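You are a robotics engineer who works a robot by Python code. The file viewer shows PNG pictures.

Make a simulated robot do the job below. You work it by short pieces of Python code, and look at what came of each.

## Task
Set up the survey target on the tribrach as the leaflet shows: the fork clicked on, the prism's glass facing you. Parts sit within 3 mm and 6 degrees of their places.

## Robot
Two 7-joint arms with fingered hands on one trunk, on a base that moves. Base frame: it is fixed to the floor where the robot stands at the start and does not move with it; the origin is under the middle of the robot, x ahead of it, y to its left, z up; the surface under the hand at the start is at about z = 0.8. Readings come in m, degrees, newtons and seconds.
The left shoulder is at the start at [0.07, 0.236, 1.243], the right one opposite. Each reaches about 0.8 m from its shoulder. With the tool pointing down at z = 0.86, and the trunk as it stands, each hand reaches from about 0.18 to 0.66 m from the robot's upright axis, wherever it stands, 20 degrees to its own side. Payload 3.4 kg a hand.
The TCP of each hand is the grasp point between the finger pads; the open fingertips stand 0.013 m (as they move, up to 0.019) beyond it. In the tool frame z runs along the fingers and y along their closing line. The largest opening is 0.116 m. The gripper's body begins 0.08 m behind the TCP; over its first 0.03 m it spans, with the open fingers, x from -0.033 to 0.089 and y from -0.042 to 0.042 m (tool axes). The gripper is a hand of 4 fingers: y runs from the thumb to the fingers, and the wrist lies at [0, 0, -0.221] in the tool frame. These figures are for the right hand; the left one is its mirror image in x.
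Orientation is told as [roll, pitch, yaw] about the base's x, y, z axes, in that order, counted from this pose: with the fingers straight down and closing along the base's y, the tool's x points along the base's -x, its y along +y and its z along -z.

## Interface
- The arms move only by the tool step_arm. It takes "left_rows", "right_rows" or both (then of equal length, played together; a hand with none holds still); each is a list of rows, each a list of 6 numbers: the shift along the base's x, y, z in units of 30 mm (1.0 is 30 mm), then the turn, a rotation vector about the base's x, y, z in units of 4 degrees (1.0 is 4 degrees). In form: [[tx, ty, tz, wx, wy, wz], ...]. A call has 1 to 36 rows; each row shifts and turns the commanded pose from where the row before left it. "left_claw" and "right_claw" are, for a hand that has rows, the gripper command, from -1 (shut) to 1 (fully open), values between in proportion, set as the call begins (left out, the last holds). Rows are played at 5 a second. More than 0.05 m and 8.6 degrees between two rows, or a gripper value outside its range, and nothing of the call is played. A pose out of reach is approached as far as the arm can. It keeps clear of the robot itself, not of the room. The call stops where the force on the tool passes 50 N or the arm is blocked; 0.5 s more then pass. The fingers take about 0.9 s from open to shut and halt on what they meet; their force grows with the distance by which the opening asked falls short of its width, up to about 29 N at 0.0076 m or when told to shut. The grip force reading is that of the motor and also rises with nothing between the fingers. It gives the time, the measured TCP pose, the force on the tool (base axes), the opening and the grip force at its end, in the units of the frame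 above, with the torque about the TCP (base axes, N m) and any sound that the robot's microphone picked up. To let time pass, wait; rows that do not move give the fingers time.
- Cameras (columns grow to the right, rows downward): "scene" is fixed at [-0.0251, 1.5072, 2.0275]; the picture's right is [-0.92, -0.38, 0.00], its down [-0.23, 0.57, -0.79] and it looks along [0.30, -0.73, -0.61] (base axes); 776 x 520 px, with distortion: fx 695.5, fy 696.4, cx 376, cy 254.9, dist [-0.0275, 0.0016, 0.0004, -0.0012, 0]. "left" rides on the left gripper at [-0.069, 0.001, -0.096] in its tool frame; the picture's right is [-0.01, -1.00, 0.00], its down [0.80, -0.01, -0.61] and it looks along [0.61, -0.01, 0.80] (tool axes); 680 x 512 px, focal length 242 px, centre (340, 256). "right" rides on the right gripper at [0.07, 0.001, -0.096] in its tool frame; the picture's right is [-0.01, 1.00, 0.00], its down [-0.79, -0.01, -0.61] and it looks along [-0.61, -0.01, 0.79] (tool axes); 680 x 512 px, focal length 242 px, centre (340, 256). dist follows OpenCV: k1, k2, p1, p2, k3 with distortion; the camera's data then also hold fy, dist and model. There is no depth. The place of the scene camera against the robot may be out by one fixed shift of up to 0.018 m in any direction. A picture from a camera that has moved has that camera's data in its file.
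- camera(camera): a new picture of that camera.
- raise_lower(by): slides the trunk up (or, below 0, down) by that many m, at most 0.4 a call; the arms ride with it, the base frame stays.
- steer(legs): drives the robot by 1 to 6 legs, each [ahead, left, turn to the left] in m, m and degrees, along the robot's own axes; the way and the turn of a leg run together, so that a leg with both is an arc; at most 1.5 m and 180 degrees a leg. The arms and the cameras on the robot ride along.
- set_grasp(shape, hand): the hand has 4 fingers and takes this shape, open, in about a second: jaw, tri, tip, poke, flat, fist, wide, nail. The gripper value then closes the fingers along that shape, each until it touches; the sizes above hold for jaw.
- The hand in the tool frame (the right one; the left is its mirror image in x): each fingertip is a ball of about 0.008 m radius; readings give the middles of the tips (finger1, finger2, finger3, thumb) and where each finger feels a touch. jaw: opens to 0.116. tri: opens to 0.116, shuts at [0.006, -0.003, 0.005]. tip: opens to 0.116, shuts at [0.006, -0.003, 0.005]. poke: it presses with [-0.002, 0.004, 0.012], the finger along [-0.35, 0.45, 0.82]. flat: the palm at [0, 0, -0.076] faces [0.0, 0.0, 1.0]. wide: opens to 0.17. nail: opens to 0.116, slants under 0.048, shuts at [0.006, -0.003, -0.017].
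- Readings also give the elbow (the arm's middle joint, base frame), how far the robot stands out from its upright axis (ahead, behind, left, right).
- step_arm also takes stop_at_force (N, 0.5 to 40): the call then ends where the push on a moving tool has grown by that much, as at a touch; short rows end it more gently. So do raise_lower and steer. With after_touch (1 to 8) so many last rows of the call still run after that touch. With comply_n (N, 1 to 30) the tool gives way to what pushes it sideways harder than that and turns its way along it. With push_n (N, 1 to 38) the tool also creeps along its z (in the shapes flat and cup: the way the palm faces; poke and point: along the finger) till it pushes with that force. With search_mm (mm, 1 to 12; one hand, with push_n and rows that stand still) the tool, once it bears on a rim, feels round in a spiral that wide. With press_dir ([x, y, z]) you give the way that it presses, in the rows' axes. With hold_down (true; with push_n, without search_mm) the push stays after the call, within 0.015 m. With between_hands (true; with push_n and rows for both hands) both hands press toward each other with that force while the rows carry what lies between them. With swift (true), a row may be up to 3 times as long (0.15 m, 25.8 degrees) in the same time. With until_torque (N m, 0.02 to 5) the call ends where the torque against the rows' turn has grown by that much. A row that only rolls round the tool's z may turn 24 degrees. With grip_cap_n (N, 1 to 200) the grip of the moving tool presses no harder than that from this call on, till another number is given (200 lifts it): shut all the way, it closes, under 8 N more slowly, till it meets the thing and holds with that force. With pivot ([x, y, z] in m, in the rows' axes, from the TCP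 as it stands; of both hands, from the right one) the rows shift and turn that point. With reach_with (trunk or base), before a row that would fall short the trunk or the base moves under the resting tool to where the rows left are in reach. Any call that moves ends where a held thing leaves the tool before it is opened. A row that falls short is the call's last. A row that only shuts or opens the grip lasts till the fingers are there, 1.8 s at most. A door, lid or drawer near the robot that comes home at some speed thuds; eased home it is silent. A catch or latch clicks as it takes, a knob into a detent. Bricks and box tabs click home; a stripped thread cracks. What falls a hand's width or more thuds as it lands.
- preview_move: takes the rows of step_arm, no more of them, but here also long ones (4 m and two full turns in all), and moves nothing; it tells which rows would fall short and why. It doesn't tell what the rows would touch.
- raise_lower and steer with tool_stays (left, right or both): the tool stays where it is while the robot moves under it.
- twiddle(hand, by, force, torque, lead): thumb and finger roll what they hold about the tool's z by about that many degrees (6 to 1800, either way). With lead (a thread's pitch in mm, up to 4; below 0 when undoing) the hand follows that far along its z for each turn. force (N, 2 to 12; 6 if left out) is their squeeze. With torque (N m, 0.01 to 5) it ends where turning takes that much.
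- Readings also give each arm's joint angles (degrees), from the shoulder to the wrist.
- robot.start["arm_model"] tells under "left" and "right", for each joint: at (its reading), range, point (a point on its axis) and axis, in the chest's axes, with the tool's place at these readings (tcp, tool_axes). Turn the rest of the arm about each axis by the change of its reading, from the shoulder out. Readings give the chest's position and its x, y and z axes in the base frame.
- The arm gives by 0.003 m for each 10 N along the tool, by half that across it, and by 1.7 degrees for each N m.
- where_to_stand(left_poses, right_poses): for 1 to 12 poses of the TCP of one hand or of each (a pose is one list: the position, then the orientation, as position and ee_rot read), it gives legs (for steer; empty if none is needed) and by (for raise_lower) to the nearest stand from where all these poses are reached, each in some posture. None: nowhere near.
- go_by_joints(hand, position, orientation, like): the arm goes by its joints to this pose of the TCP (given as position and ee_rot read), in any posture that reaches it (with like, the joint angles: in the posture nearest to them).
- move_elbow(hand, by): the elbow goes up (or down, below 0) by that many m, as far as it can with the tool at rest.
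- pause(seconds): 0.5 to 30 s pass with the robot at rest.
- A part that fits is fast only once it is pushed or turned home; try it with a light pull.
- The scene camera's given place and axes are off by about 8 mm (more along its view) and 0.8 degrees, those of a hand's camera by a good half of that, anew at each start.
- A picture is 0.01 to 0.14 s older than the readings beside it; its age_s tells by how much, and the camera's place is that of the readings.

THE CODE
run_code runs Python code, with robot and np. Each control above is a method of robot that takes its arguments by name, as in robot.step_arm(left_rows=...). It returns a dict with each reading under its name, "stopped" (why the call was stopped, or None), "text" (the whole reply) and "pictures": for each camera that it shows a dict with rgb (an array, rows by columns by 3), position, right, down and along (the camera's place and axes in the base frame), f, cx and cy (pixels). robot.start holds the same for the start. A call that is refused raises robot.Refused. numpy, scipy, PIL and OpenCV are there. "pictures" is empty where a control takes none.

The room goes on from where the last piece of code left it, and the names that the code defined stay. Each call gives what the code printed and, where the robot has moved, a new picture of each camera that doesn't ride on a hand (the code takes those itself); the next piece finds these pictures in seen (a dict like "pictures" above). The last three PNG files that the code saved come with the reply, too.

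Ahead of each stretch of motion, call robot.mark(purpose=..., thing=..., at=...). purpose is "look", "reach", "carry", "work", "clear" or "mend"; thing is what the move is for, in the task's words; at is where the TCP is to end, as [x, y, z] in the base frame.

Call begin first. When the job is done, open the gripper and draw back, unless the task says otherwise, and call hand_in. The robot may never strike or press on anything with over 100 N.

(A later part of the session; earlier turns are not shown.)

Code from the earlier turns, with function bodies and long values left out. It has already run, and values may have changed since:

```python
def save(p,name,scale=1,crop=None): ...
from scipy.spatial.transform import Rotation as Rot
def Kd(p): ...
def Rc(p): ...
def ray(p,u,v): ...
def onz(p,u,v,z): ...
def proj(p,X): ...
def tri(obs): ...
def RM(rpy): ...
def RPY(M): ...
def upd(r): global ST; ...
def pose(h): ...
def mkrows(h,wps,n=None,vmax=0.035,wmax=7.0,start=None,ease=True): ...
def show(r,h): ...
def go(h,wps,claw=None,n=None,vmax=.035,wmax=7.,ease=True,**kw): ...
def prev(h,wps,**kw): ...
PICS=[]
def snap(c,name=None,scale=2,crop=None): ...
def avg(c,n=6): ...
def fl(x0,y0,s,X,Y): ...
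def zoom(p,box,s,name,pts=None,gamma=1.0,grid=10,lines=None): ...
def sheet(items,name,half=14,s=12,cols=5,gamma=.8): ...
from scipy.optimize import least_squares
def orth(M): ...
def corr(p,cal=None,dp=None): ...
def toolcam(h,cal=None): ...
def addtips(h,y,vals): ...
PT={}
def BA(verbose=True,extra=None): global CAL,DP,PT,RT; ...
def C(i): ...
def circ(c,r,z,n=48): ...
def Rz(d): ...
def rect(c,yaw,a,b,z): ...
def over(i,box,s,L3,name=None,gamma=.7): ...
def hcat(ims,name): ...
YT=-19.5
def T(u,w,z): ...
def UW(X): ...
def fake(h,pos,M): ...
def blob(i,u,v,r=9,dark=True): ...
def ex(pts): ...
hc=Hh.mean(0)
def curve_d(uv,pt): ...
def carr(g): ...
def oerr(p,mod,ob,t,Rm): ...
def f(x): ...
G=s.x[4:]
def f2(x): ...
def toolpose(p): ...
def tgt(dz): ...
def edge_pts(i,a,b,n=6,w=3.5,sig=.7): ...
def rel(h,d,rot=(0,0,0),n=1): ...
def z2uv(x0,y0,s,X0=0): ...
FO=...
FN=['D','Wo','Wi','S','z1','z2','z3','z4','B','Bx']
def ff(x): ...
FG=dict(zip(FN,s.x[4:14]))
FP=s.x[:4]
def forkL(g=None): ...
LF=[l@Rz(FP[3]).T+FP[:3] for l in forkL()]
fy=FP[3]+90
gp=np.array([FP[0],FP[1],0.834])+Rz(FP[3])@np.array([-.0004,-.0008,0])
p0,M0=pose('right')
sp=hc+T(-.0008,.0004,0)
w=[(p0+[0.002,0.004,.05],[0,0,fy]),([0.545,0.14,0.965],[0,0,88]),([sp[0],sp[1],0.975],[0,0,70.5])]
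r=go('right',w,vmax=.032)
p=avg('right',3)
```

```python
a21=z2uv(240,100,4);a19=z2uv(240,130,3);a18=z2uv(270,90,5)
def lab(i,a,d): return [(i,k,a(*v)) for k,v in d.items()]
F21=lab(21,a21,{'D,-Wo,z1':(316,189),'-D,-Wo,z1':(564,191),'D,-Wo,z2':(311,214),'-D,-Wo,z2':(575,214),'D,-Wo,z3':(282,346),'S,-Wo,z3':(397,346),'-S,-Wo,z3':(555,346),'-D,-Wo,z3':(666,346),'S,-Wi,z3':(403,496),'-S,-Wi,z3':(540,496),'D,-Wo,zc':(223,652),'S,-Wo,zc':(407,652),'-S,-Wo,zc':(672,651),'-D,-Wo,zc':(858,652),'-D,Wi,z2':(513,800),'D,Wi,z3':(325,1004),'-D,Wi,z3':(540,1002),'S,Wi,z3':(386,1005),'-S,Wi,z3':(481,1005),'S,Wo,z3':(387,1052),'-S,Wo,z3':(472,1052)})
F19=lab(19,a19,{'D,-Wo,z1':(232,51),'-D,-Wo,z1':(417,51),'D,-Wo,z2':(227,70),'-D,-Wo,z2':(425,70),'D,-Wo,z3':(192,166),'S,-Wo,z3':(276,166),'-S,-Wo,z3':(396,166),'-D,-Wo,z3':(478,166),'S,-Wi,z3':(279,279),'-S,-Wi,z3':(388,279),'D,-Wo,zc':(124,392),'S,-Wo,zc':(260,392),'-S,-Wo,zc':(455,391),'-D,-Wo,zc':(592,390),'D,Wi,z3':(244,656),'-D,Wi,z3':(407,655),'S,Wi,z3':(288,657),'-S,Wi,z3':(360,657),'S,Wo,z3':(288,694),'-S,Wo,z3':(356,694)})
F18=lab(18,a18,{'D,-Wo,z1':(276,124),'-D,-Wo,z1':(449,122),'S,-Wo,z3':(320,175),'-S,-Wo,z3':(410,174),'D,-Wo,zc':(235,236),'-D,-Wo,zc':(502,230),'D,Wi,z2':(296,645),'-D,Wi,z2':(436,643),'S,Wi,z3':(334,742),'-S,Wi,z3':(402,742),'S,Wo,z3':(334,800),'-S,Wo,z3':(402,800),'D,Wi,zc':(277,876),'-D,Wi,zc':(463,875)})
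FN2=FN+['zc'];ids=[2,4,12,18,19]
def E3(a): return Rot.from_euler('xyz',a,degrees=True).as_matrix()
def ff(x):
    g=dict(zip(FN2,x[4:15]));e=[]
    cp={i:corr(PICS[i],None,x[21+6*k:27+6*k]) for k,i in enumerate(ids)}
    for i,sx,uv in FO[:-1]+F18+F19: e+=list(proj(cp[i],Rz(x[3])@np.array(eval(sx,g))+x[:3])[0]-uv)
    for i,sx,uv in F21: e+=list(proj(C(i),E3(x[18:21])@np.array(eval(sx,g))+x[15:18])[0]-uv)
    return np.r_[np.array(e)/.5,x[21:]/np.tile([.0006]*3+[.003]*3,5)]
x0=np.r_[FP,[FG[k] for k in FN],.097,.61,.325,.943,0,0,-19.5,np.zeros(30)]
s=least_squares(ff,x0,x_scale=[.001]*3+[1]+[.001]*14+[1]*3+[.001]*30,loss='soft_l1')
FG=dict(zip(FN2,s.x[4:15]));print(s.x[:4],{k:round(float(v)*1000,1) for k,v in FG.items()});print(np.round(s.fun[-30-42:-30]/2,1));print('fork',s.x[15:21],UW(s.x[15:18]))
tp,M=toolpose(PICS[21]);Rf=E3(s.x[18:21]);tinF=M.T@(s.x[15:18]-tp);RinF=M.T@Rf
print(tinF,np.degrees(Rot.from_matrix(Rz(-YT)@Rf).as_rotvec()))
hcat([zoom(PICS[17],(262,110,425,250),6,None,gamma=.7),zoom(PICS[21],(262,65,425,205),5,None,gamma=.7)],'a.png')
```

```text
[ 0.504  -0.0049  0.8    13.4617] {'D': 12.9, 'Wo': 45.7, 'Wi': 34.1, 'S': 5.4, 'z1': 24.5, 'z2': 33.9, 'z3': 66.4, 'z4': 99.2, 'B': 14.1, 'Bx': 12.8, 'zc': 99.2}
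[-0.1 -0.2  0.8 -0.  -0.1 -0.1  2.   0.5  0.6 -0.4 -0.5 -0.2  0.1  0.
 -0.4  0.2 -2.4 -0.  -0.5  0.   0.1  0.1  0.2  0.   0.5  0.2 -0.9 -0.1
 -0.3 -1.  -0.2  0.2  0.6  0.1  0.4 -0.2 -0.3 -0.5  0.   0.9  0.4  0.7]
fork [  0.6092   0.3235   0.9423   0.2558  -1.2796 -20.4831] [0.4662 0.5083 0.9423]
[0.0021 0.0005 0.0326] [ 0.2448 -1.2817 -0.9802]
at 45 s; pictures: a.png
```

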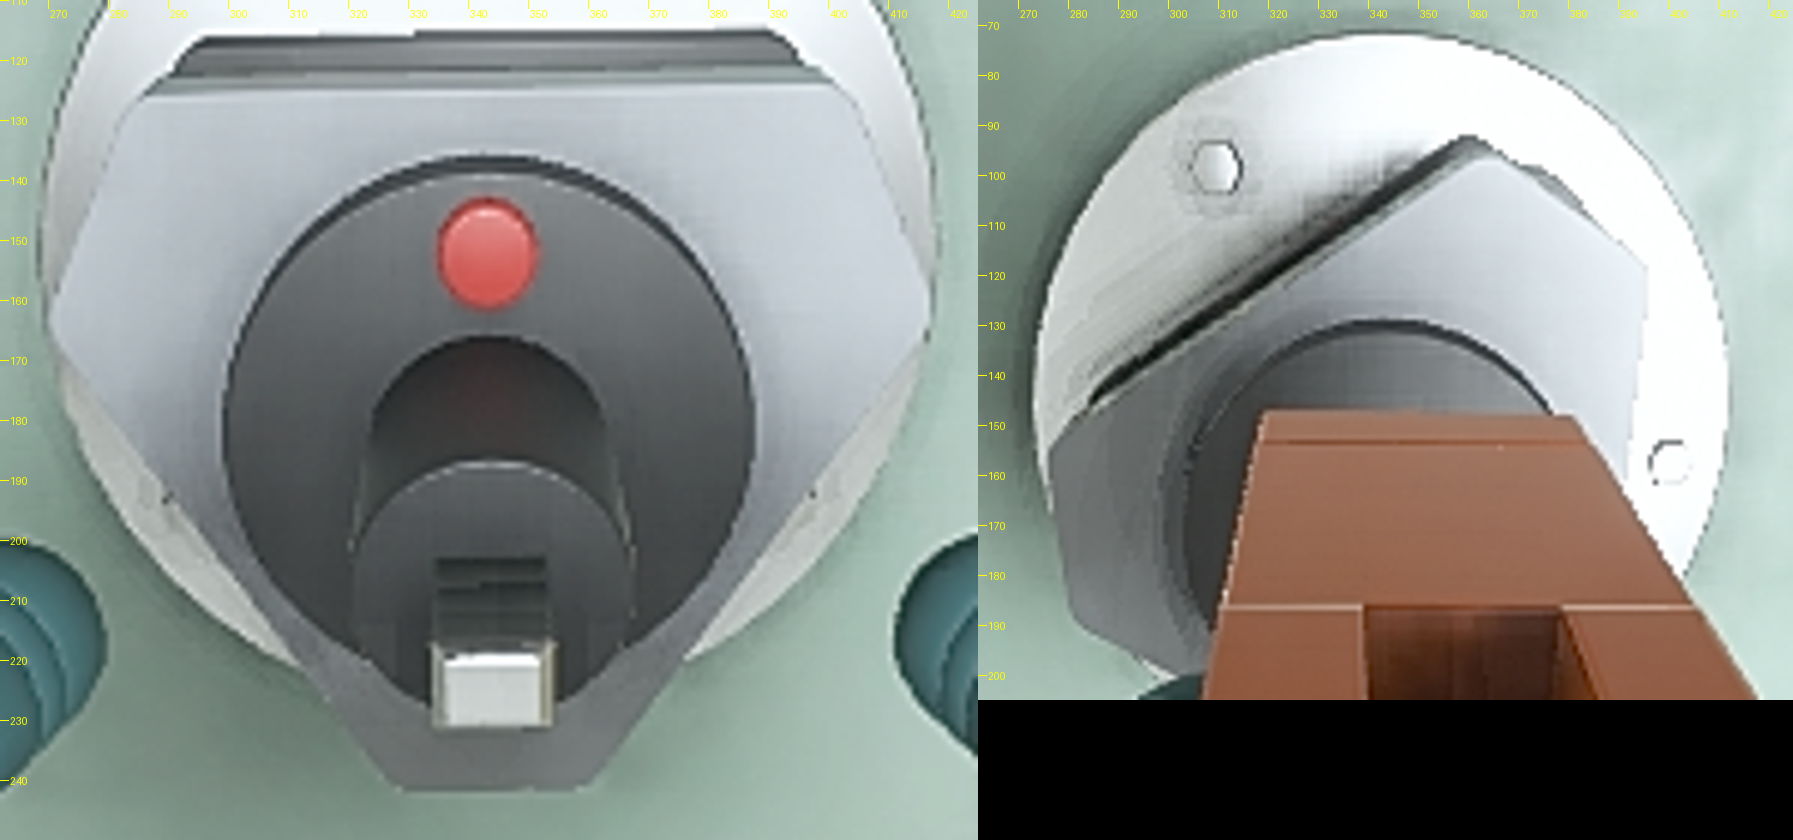

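```python
E17=[(180,edge_pts(17,(292,126),(395,124.3),w=1.5)),(120,edge_pts(17,(406,131),(415,154),w=2)),(60,edge_pts(17,(408,177),(364,235),w=2)),(240,edge_pts(17,(282,133),(272.5,156),w=2)),(300,edge_pts(17,(278,178),(324,236),w=2)),(0,edge_pts(17,(333,241.7),(355,241.7),w=2,n=3))]
E21=[(300,edge_pts(21,(320,124),(356,100),w=1.5)),(240,edge_pts(21,(382,107.5),(393,116),w=2,n=3)),(180,edge_pts(21,(395.3,124),(392,155),w=2)),(0,edge_pts(21,(276.5,160),(280,184),w=2,n=4)),(60,edge_pts(21,(285,192.5),(297,198),w=2,n=3))]
def fit_trib(i,E,z=None):
    def f(x):
        e=[]
        for ang,pts in E:
            n=Rz(x[3]+ang)[:,0];ap=.0420 if ang in(60,180,300) else .0574
            e+=[((onz(C(i),u,v,x[2])-x[:3])@n-ap)/.0002 for u,v in pts]
        return np.r_[e,(x[2]-.857)/.002]
    s=least_squares(f,np.r_[hc,-19.5],x_scale=[.001]*3+[1],loss='soft_l1');print(i,UW(s.x[:3]),s.x[3],np.round(s.fun*.2,1));return s.x
t17=fit_trib(17,E17);t21=fit_trib(21,E21)
ob17=dict(db=[(343,135.6)],dt=[(343,138.8),(298.8,181),(387.8,181),(320,218),(368,217.5)],ct=[(320.3,207),(367.4,207),(343.5,186.7)],sp=(343.8,225.2),dot=(343.2,152.6))
def f2(x): return np.r_[oerr(C(17),carr(G),ob17,x[:3],Rz(x[3])),(x[2]-t17[2])/.001]
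s2=least_squares(f2,np.r_[hc,-19.5],x_scale=[.001]*3+[1]);print('carrier17',UW(s2.x[:3]),s2.x[3],np.round(s2.fun,1))
offc=s2.x[:3]-t17[:3];print(UW(offc))
c21=t21[:3]+offc*[1,1,0]
over(21,(262,65,425,205),8,[circ(c21,G[0],c21[2]),circ(c21,G[0],c21[2]+G[1])],'a.png')
print('fork-carrier',UW(s.x[15:18]-c21))
```

```text
17 [0.4652 0.5079 0.8575] -19.480317862210114 [ 0.   0.3  0.2  0.1  0.2  0.1  0.5 -0.3 -0.3 -0.1 -0.2  0.1 -0.3  0.1
  0.  -0.   0.1 -0.1 -0.4 -0.4 -0.2 -0.1  0.   0.1  0.2 -0.  -0.  -0.1
  0.1  0.   0.   0.2  0.2  0.1]
21 [0.467  0.5086 0.8581] -18.619306653951785 [ 0.5  0.4  0.3  0.1 -0.  -0.1  0.4 -0.5 -0.9  0.1 -0.1  0.3  0.2 -0.1
 -0.3 -0.5 -0.2 -0.1  0.   0.1  0.2  0.1  0.1]
carrier17 [0.4648 0.5076 0.8571] -19.760131610426598 [ 0.1 -0.5  0.1  0.  -0.5  0.1 -0.4 -0.3 -0.   0.3  0.5  0.  -0.3 -0.5]
[-0.0004 -0.0004 -0.0005]
fork-carrier [-0.0004  0.0001  0.0842]
at 45 s; pictures: a.png
```

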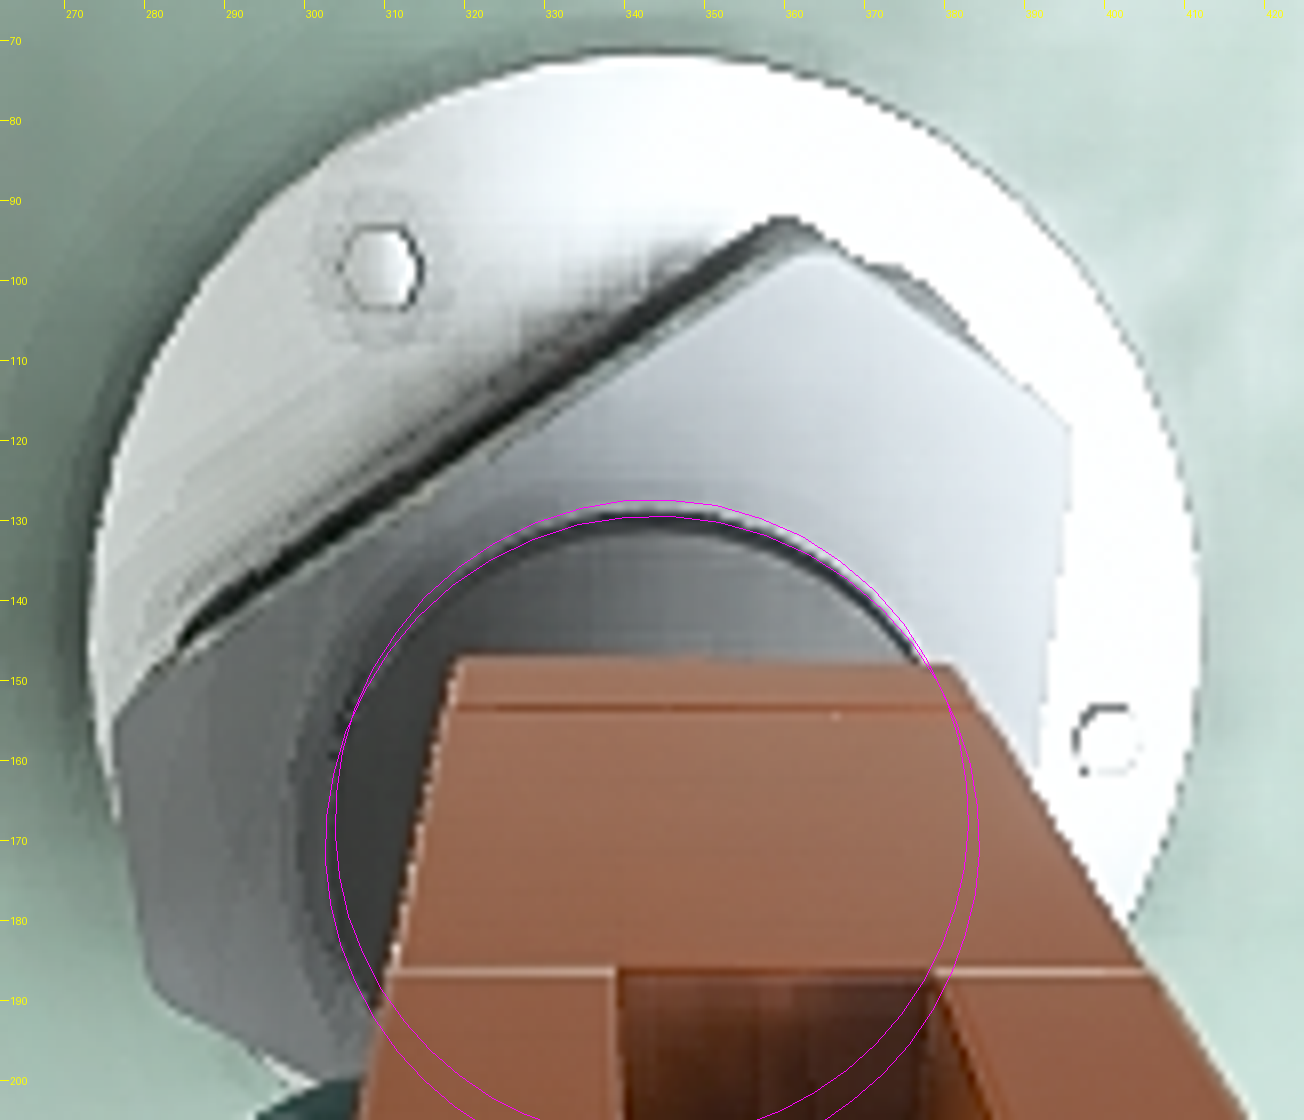

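```python
fb=s.x[15:18].copy()
goal=T(0.4666,0.5092,0.9295)
dr=np.degrees(Rot.from_matrix(Rz(-19.6)@Rf.T).as_rotvec())
d=goal-fb; d2=d-np.cross(np.radians(dr),fb-tp); print(UW(d2),dr)
robot.mark(purpose='carry',thing='fork',at=[float(x) for x in tp+d2-[0,0,.024]])
r=upd(robot.step_arm(right_rows=rel('right',d2,dr,3)));show(r,'right')
p=avg('right',3);i=len(PICS)-1
tp,M=toolpose(p);fb=tp+M@tinF;print(UW(fb),np.degrees(Rot.from_matrix(Rz(-YT)@M@RinF).as_rotvec()))
cg=T(0.4666,0.5092,0.8578)
def hexa(c,yaw):
    P=[]
    for k in range(7):
        a1,a2_=60*k,60*k+60
        A=np.array([Rz(yaw+a1)[:2,0],Rz(yaw+a2_)[:2,0]]);b=[.0574 if a1%120==0 else .042,.0574 if a2_%120==0 else .042]
        P.append(np.r_[c[:2]+np.linalg.solve(A,b),c[2]])
    return np.array(P)
over(i,(255,65,435,225),8,[circ(cg,G[0],cg[2]),circ(cg,G[0],cg[2]+G[1]),hexa(cg+T(.0004,.0004,0),-19.5)]+[l@(M@RinF).T+fb for l in forkL()],'a.png')
```

```text
[ 0.0011  0.0011 -0.0128] [0.1982 1.2897 0.8802]
t 46.0 stopped None
  position [0.6108, 0.3252, 0.9619]
  ee_rot [1.1, 0.2, 71.3]
  wrist_force [-0.5, -0.7, -0.3]
  torque [0.0, 0.01, -0.02]
  opening 0.0227
  gripper_force 25.7
  joint angles [82.4, 11.7, -89.6, 73.7, -96.0, 87.5, 61.5]
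  elbow [0.3689, 0.1396, 1.2042]
  * right_touch [[0.0197, 0.0132, 0.0038], [-0.0181, 0.0139, 0.0037], [-0.0199, -0.013, 0.0041], [0.0189, -0.0121, 0.0025]]
  * right joints allow a turn about the tool's z of [110.0, -230.0]
pic 22 right
[0.4657 0.5084 0.9284] [-0.047   0.1559 -0.5226]
at 46 s; pictures: scene, a.png
```

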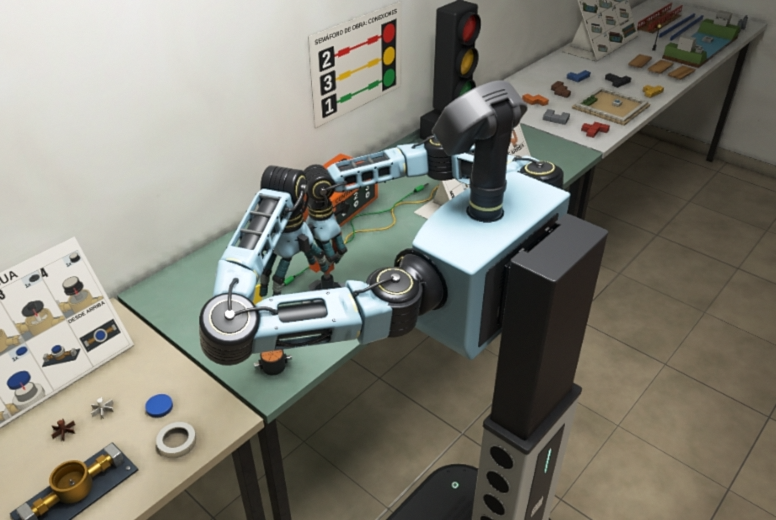

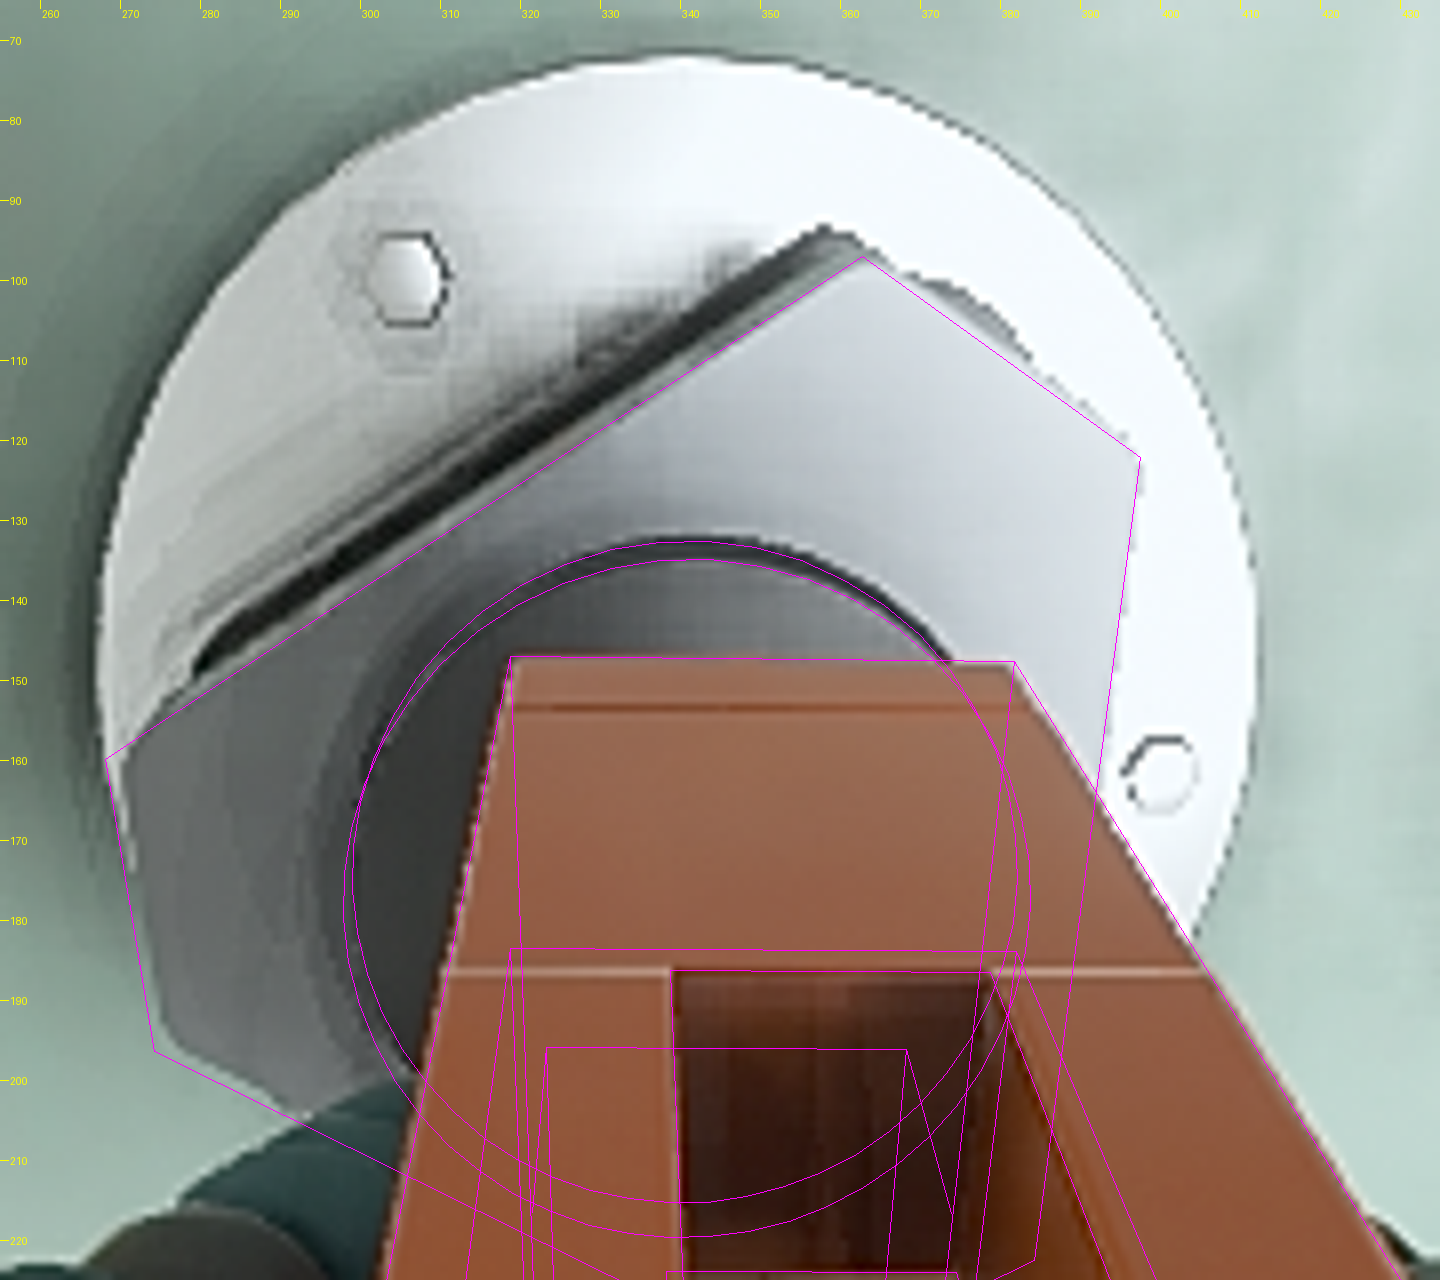

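```python
rows=rel('right',T(.0003,.0003,-.002),(0,0,.35))+rel('right',[0,0,-.023],n=8)
robot.mark(purpose='work',thing='fork',at=[0.611,0.3254,0.938])
r=upd(robot.step_arm(right_rows=rows,stop_at_force=6));show(r,'right')
p=avg('right',2);i=len(PICS)-1
tp,M=toolpose(p);fb=tp+M@tinF;print(UW(fb))
over(i,(240,65,470,380),4,[circ(cg,G[0],cg[2]),circ(cg,G[0],cg[2]+G[1]),hexa(cg+T(.0004,.0004,0),-19.5)]+[l@(M@RinF).T+fb for l in forkL()],'a.png')
```

```text
t 48.3 stopped None
  position [0.6112, 0.3245, 0.9386]
  ee_rot [1.3, 0.2, 71.8]
  wrist_force [0.4, -0.2, 0.9]
  torque [0.05, -0.05, -0.03]
  opening 0.023
  gripper_force 26.0
  joint angles [80.3, 11.1, -90.9, 72.2, -97.4, 85.1, 60.3]
  elbow [0.3679, 0.1448, 1.1941]
  * right_touch [[0.0189, 0.0146, 0.0049], [-0.0185, 0.0126, 0.0037], [-0.0192, -0.0136, 0.0036], [0.0183, -0.0116, 0.0029]]
  * right joints allow a turn about the tool's z of [110.0, -230.0]
pic 23 right
[0.4654 0.5085 0.9057]
at 48 s; pictures: scene, a.png
```

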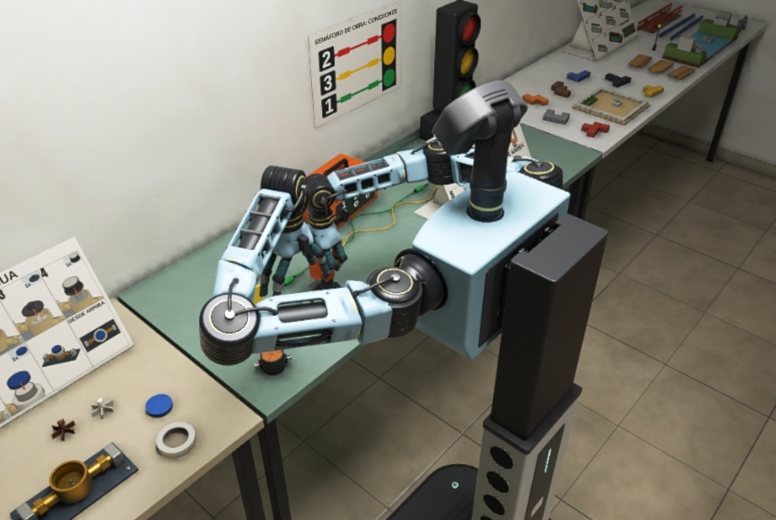

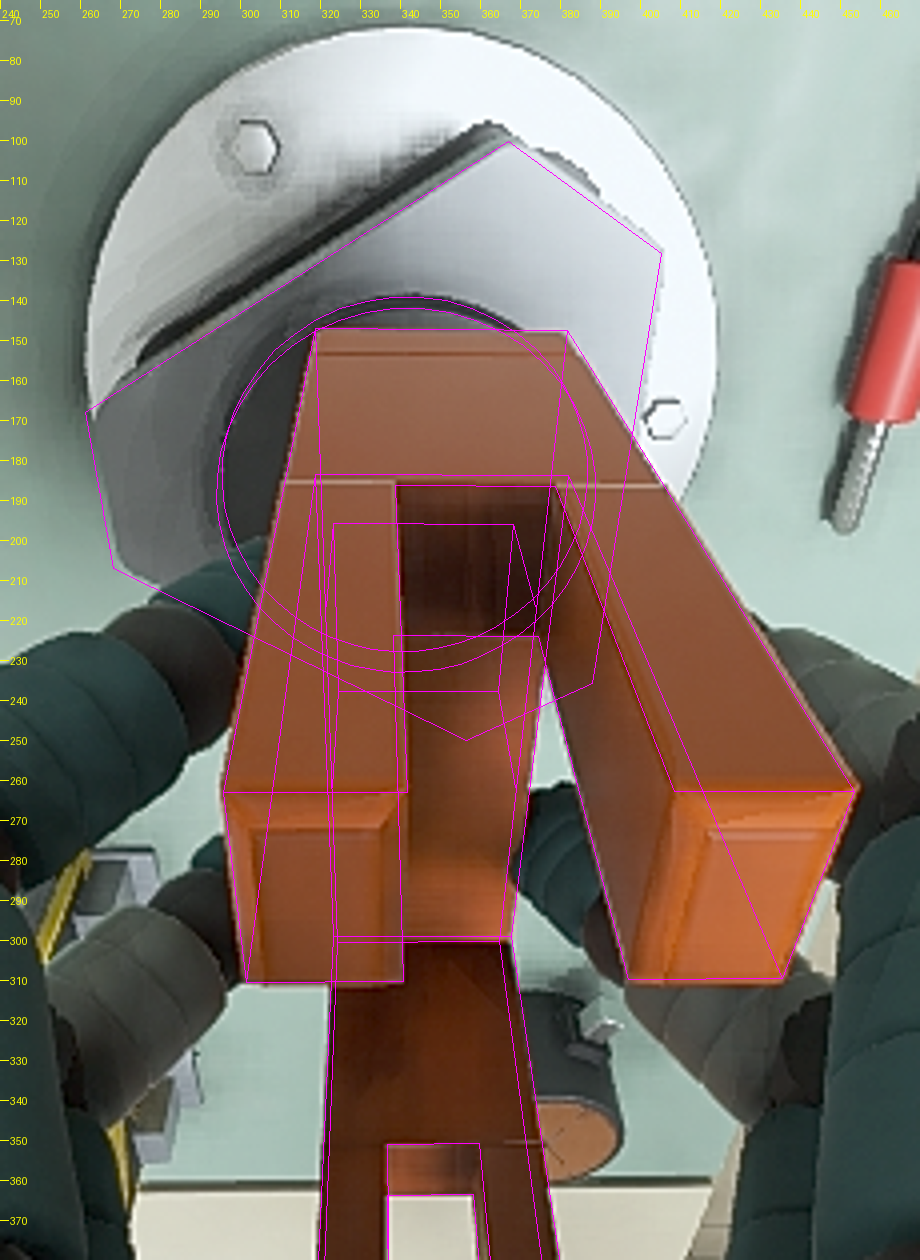

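```python
robot.mark(purpose='work',thing='fork',at=[0.611,0.3245,0.936])
r=upd(robot.step_arm(right_rows=rel('right',[0,0,-.008],n=6),stop_at_force=20));show(r,'right');print(r['text'][:600]);print(r['right_fingertips'])
p=avg('right',2);i=len(PICS)-1
tp,M=toolpose(p);fb=tp+M@tinF;print(UW(fb))
over(i,(240,65,470,380),4,[circ(cg,G[0],cg[2]),circ(cg,G[0],cg[2]+G[1]),hexa(cg+T(.0004,.0004,0),-19.5)]+[l@(M@RinF).T+fb for l in forkL()],'a.png')
```

```text
t 50.0 stopped None
  position [0.6126, 0.3248, 0.9358]
  ee_rot [1.0, 0.2, 71.8]
  wrist_force [-1.4, 0.8, 17.7]
  torque [0.01, 0.02, 0.0]
  opening 0.0231
  gripper_force 26.3
  joint angles [80.0, 10.7, -91.0, 71.2, -97.6, 84.7, 59.8]
  elbow [0.3694, 0.1445, 1.1935]
  * right_touch [[0.019, 0.0133, 0.0041], [-0.0177, 0.0128, 0.0027], [-0.019, -0.0132, 0.0039], [0.019, -0.0124, 0.0023]]
  * right joints allow a turn about the tool's z of [110.0, -230.0]
  * heard snap
time_s: 50.0
left_position: [0.5349, 0.5957, 1.1333]
left_ee_rot: [-0.1, -0.1, -19.3]
left_wrist_force: [0.7, -0.2, 0.3]
left_torque: [0.0, -0.02, -0.01]
left_opening: 0.116
left_gripper_force: 0.1
left_shape: jaw
left_fingertips: [[-0.0191, 0.0661, 0.0055], [0.0194, 0.0657, 0.004], [0.0189, -0.0661, 0.0048], [-0.0193, -0.0653, 0.0045]]
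left_joint angles: [97.8, 66.5, -74.4, 129.9, -72.6, 105.2, -23.8]
left_elbow: [0.482, 0.8845, 1.2665]
right_position: [0.6126, 0.3248, 0.9358]
right_ee_rot: [1.0, 0.2, 71.8]
right_wrist_force: [-1.4, 0.8, 17.7]
right_torque: [0.01, 0.02, 0.0]
right_opening: 0.
[[0.0193, 0.019, 0.0038], [-0.0186, 0.0181, 0.0048], [-0.0188, -0.017, 0.0037], [0.0187, -0.0157, 0.0032]]
pic 24 right
[0.466  0.5082 0.9021]
at 50 s; pictures: scene, a.png
```

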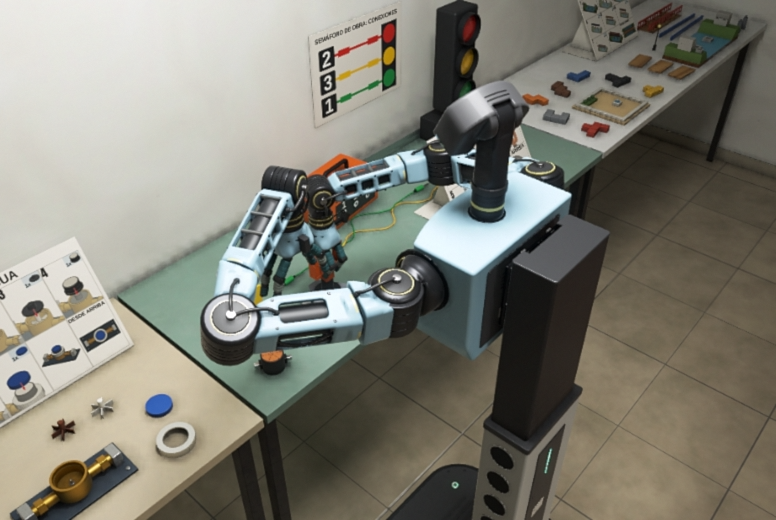

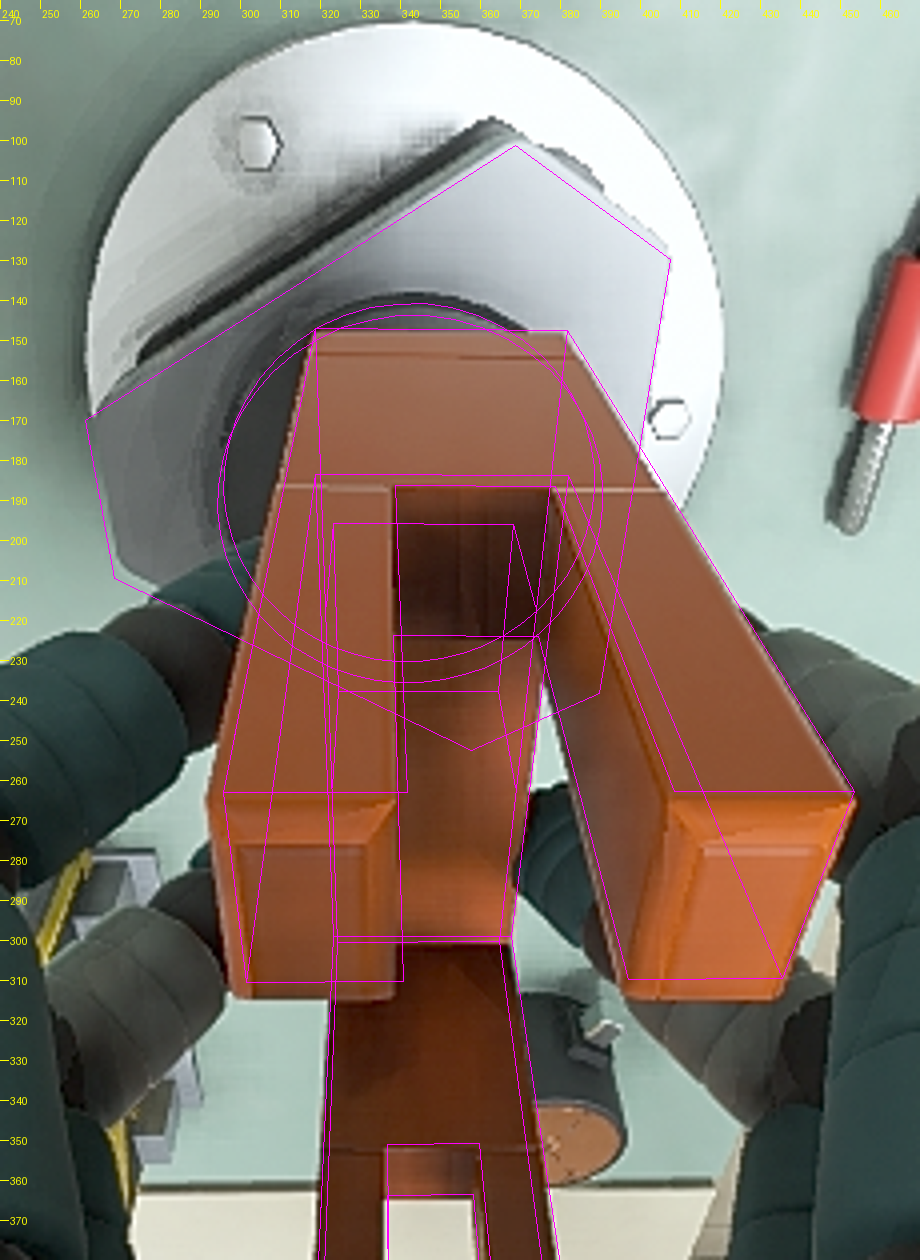

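```python
robot.mark(purpose='work',thing='fork (light pull to check the catch)',at=[0.611,0.3245,0.941])
r=upd(robot.step_arm(right_rows=rel('right',[0,0,.0105],n=4)+[[0]*6]*3));show(r,'right')
p=avg('right',2);i=len(PICS)-1
tp,M=toolpose(p);fb=tp+M@tinF;print(UW(fb))
hcat([zoom(PICS[23],(255,85,430,200),5,None),zoom(p,(255,85,430,200),5,None)],'a.png')
```

```text
t 51.6 stopped None
  position [0.6122, 0.3252, 0.9373]
  ee_rot [1.2, 0.2, 71.7]
  wrist_force [-0.2, 1.1, -3.3]
  torque [0.08, -0.04, -0.01]
  opening 0.0231
  gripper_force 26.2
  joint angles [80.4, 11.0, -90.8, 72.1, -97.3, 85.2, 60.3]
  elbow [0.3699, 0.1432, 1.1933]
  * left_mean force [0.4, 0.02, 0.2]
  * right_mean force [0.18, 0.6, -3.58]
  * right_touch [[0.0189, 0.0144, 0.0044], [-0.0175, 0.0129, 0.0043], [-0.0189, -0.0126, 0.0042], [0.0182, -0.0113, 0.0032]]
  * right joints allow a turn about the tool's z of [110.0, -230.0]
pic 25 right
[0.4678 0.5097 0.9053]
at 52 s; pictures: scene, a.png
```

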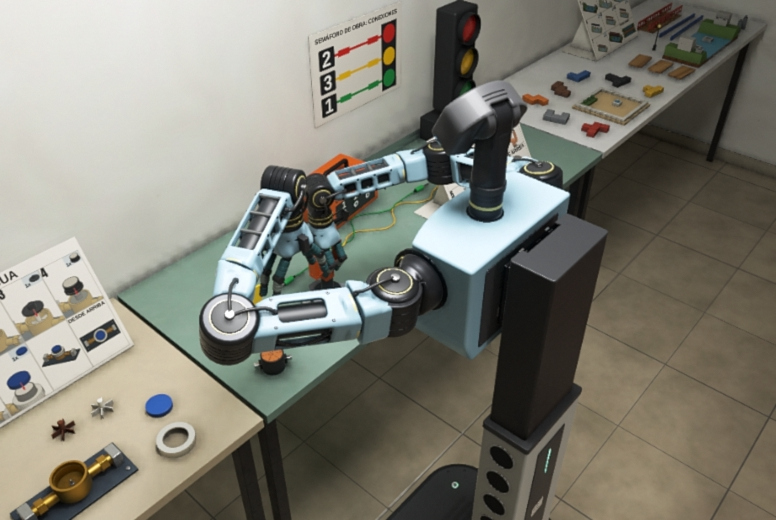

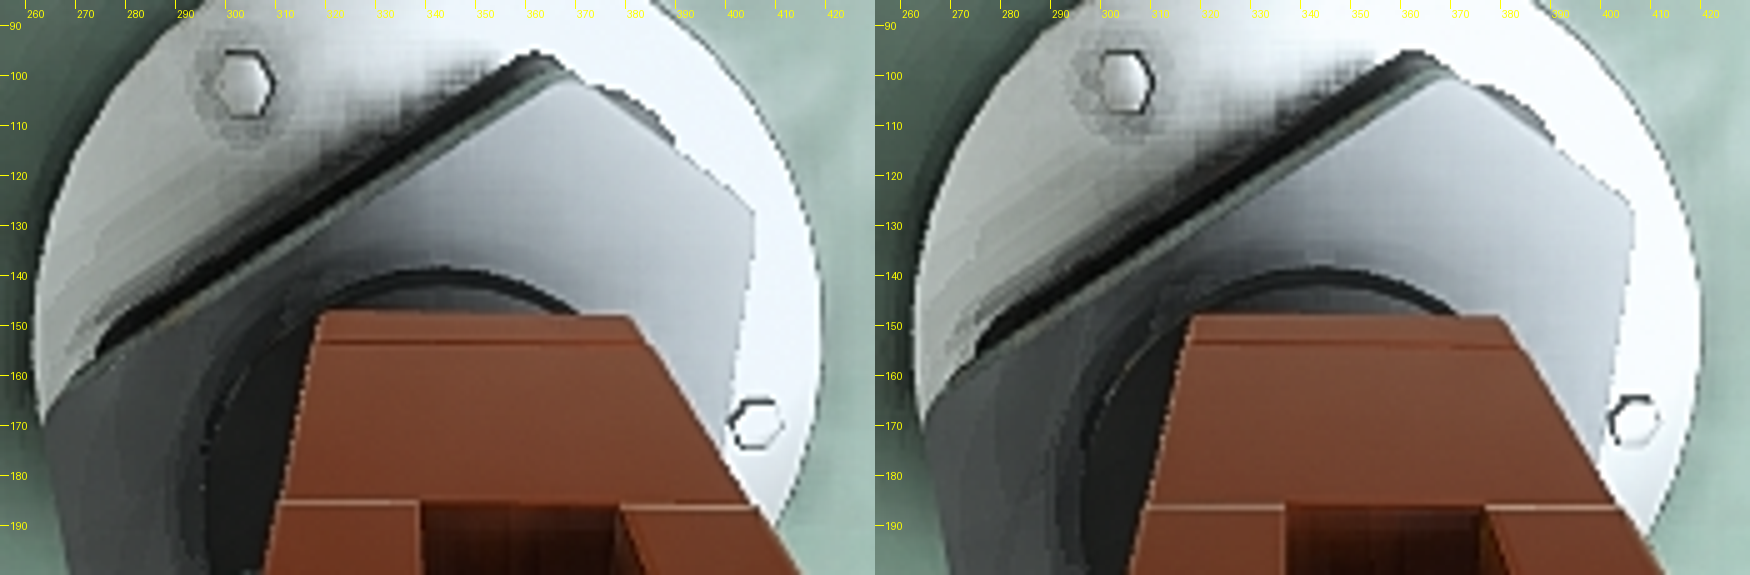

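```python
park=T(0.466,0.355,1.04)
robot.mark(purpose='clear',thing='fork',at=[float(x) for x in park])
r=upd(robot.step_arm(right_rows=rel('right',[0,0,-.0035],n=1)+[[0]*6]));show(r,'right')
p0,M0=pose('right')
rows=[[0]*6]*2+mkrows('right',[(p0+T(0,-.02,.04),[0,0,70.5]),(park,[0,0,70.5])],vmax=.03)
r=upd(robot.step_arm(right_rows=rows,right_claw=0.8));show(r,'right')
p=avg('right',3);save(p,'a.png',2)
hcat([zoom(PICS[17],(575,40,680,155),7,None,gamma=.6),zoom(PICS[13],(290,0,380,75),9,None,gamma=.6)],'b.png')
```

```text
t 52.1 stopped None
  position [0.6114, 0.3249, 0.9364]
  ee_rot [1.1, 0.2, 71.7]
  wrist_force [0.9, 0.6, 0.6]
  torque [-0.01, -0.05, -0.03]
  opening 0.023
  gripper_force 27.2
  joint angles [80.2, 11.0, -91.0, 72.1, -97.5, 84.9, 60.3]
  elbow [0.3719, 0.1434, 1.1944]
  * right_touch [[0.0195, 0.0132, 0.0039], [-0.018, 0.0134, 0.0039], [-0.019, -0.0123, 0.0039], [0.0175, -0.0116, 0.0024]]
  * right joints allow a turn about the tool's z of [110.0, -230.0]
t 56.0 stopped None
  position [0.5579, 0.178, 1.0378]
  ee_rot [0.4, 0.0, 70.6]
  wrist_force [0.4, -0.9, -0.3]
  torque [0.0, 0.03, 0.0]
  opening 0.1031
  gripper_force 0.1
  joint angles [89.1, 39.7, -85.4, 92.8, -90.4, 94.3, 53.0]
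  elbow [0.289, 0.0331, 1.2402]
  * right joints allow a turn about the tool's z of [120.0, -220.0]
pic 26 right
at 56 s; pictures: scene, a.png, b.png
```

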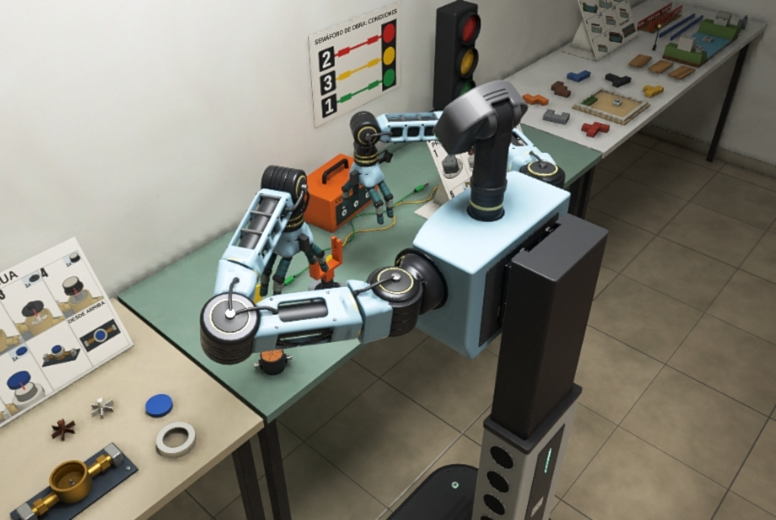

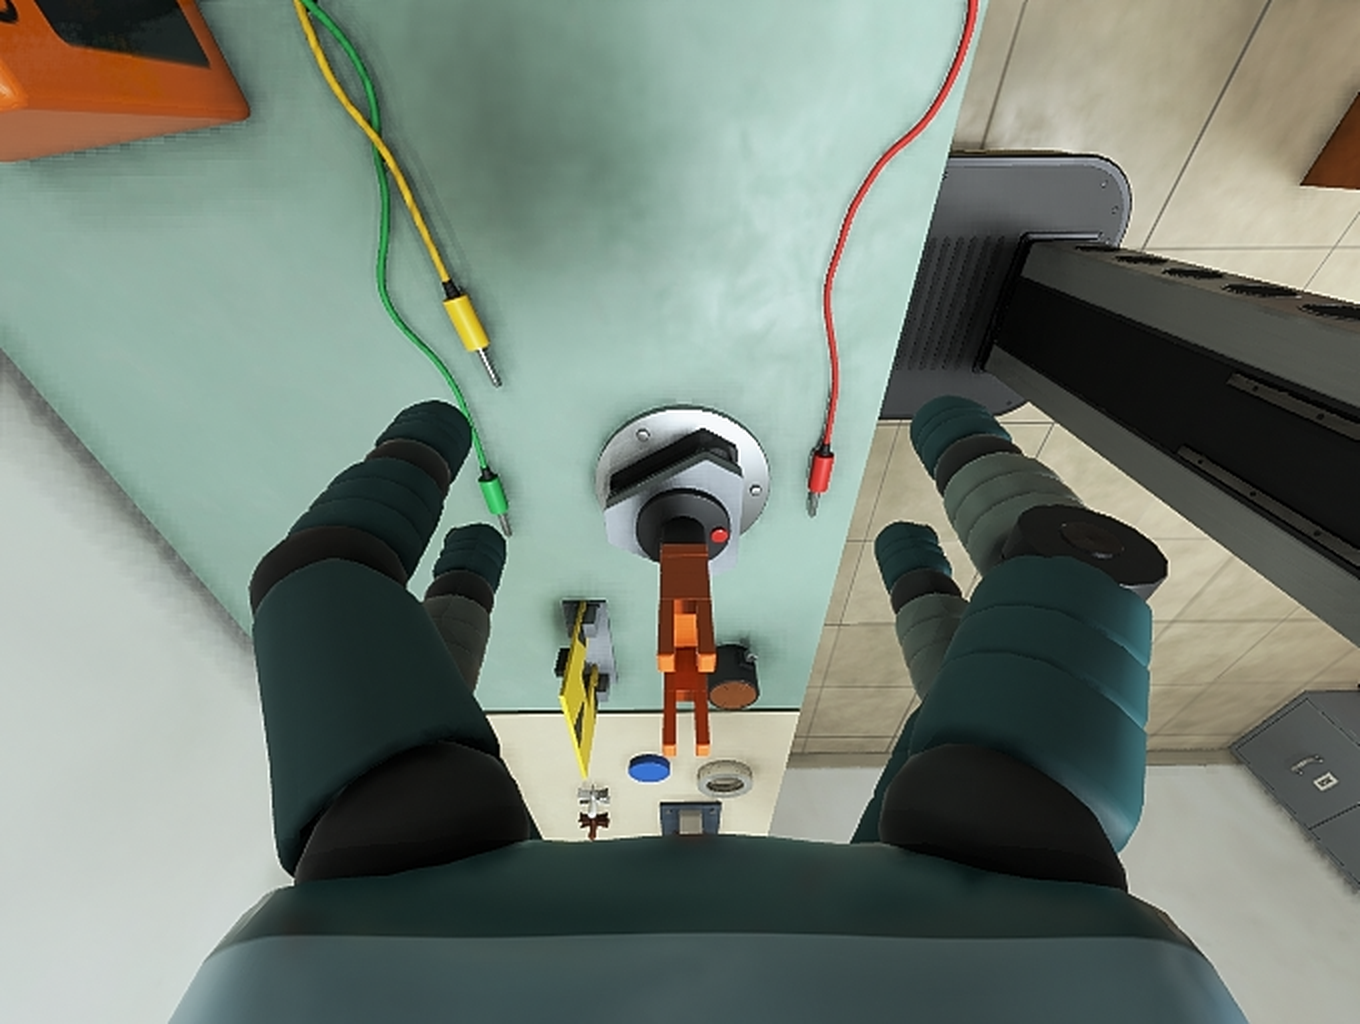

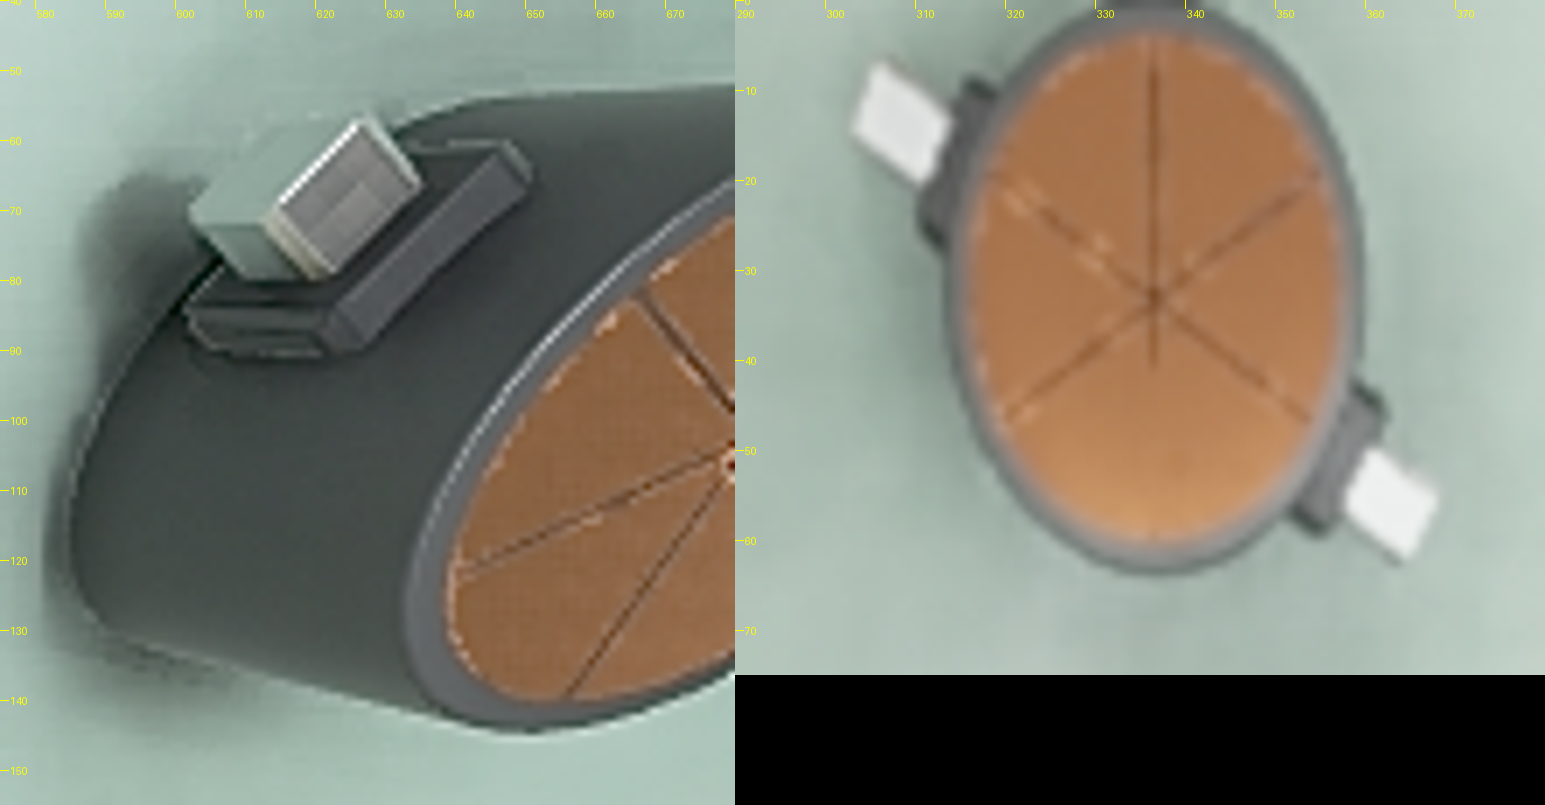

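```python
a=onz(C(10),302+1.5,10,.83);b=onz(C(10),365,58.5,.83);print(a,b,np.degrees(np.arctan2(*(a-b)[[1,0]])),np.linalg.norm(a-b))
U_,W_,Z_=T(1,0,0),T(0,1,0),np.array([0,0,1.])
MP=np.c_[-W_,-Z_,U_]
pc=PT['glass'].copy()
w0=[([pc[0],pc[1],0.90],[0,0,39])]
prev('left',w0)
fc=T(0.466,0.5087,0.976)
w1=w0+[([pc[0],pc[1],0.846],None)]
prev('left',w1)
Mh=Rot.from_rotvec(W_*np.radians(-45)).as_matrix()@RM([0,0,60])
w2=w1+[([pc[0],pc[1],0.92],None),(T(.43,.63,1.02),Mh),(fc+T(-.022,0,.05),MP),(fc+T(-.022,0,0),MP),(fc+T(-.08,0,0),MP)]
rows=[]
st=pose('left')
for pp,MM in w2:
    MM=st[1] if MM is None else (RM(MM) if np.ndim(MM)==1 else MM)
    rows+=mkrows('left',[(pp,MM)],n=1,start=st);st=(np.array(pp),MM)
print(robot.preview_move(left_rows=rows)['text'])
```

```text
[0.6736 0.5932 0.83  ] [0.6068 0.536  0.83  ] 40.53718112617224 0.08798388017659312
11 every row is in reach
left fingertips at the last pose, as now bent (base frame): [[0.613, 0.628, 0.895], [0.583, 0.604, 0.895], [0.666, 0.501, 0.895], [0.696, 0.525, 0.895]]
13 every row is in reach
left fingertips at the last pose, as now bent (base frame): [[0.613, 0.628, 0.841], [0.583, 0.604, 0.841], [0.666, 0.501, 0.841], [0.696, 0.525, 0.841]]
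left hand would fall short: row 7 (row 7: joint 2, 3, 6 at its end (1 is at the shoulder); short by 0.006 m and 0.0 degrees; another posture of the arm reaches the last pose; with reach_with the robot looks for a place from which the rows are in reach)
left fingertips at the last pose, as now bent (base frame): [[0.544, 0.367, 0.91], [0.531, 0.331, 0.91], [0.531, 0.331, 1.042], [0.544, 0.367, 1.042]]
at 56 s; pictures: scene
```

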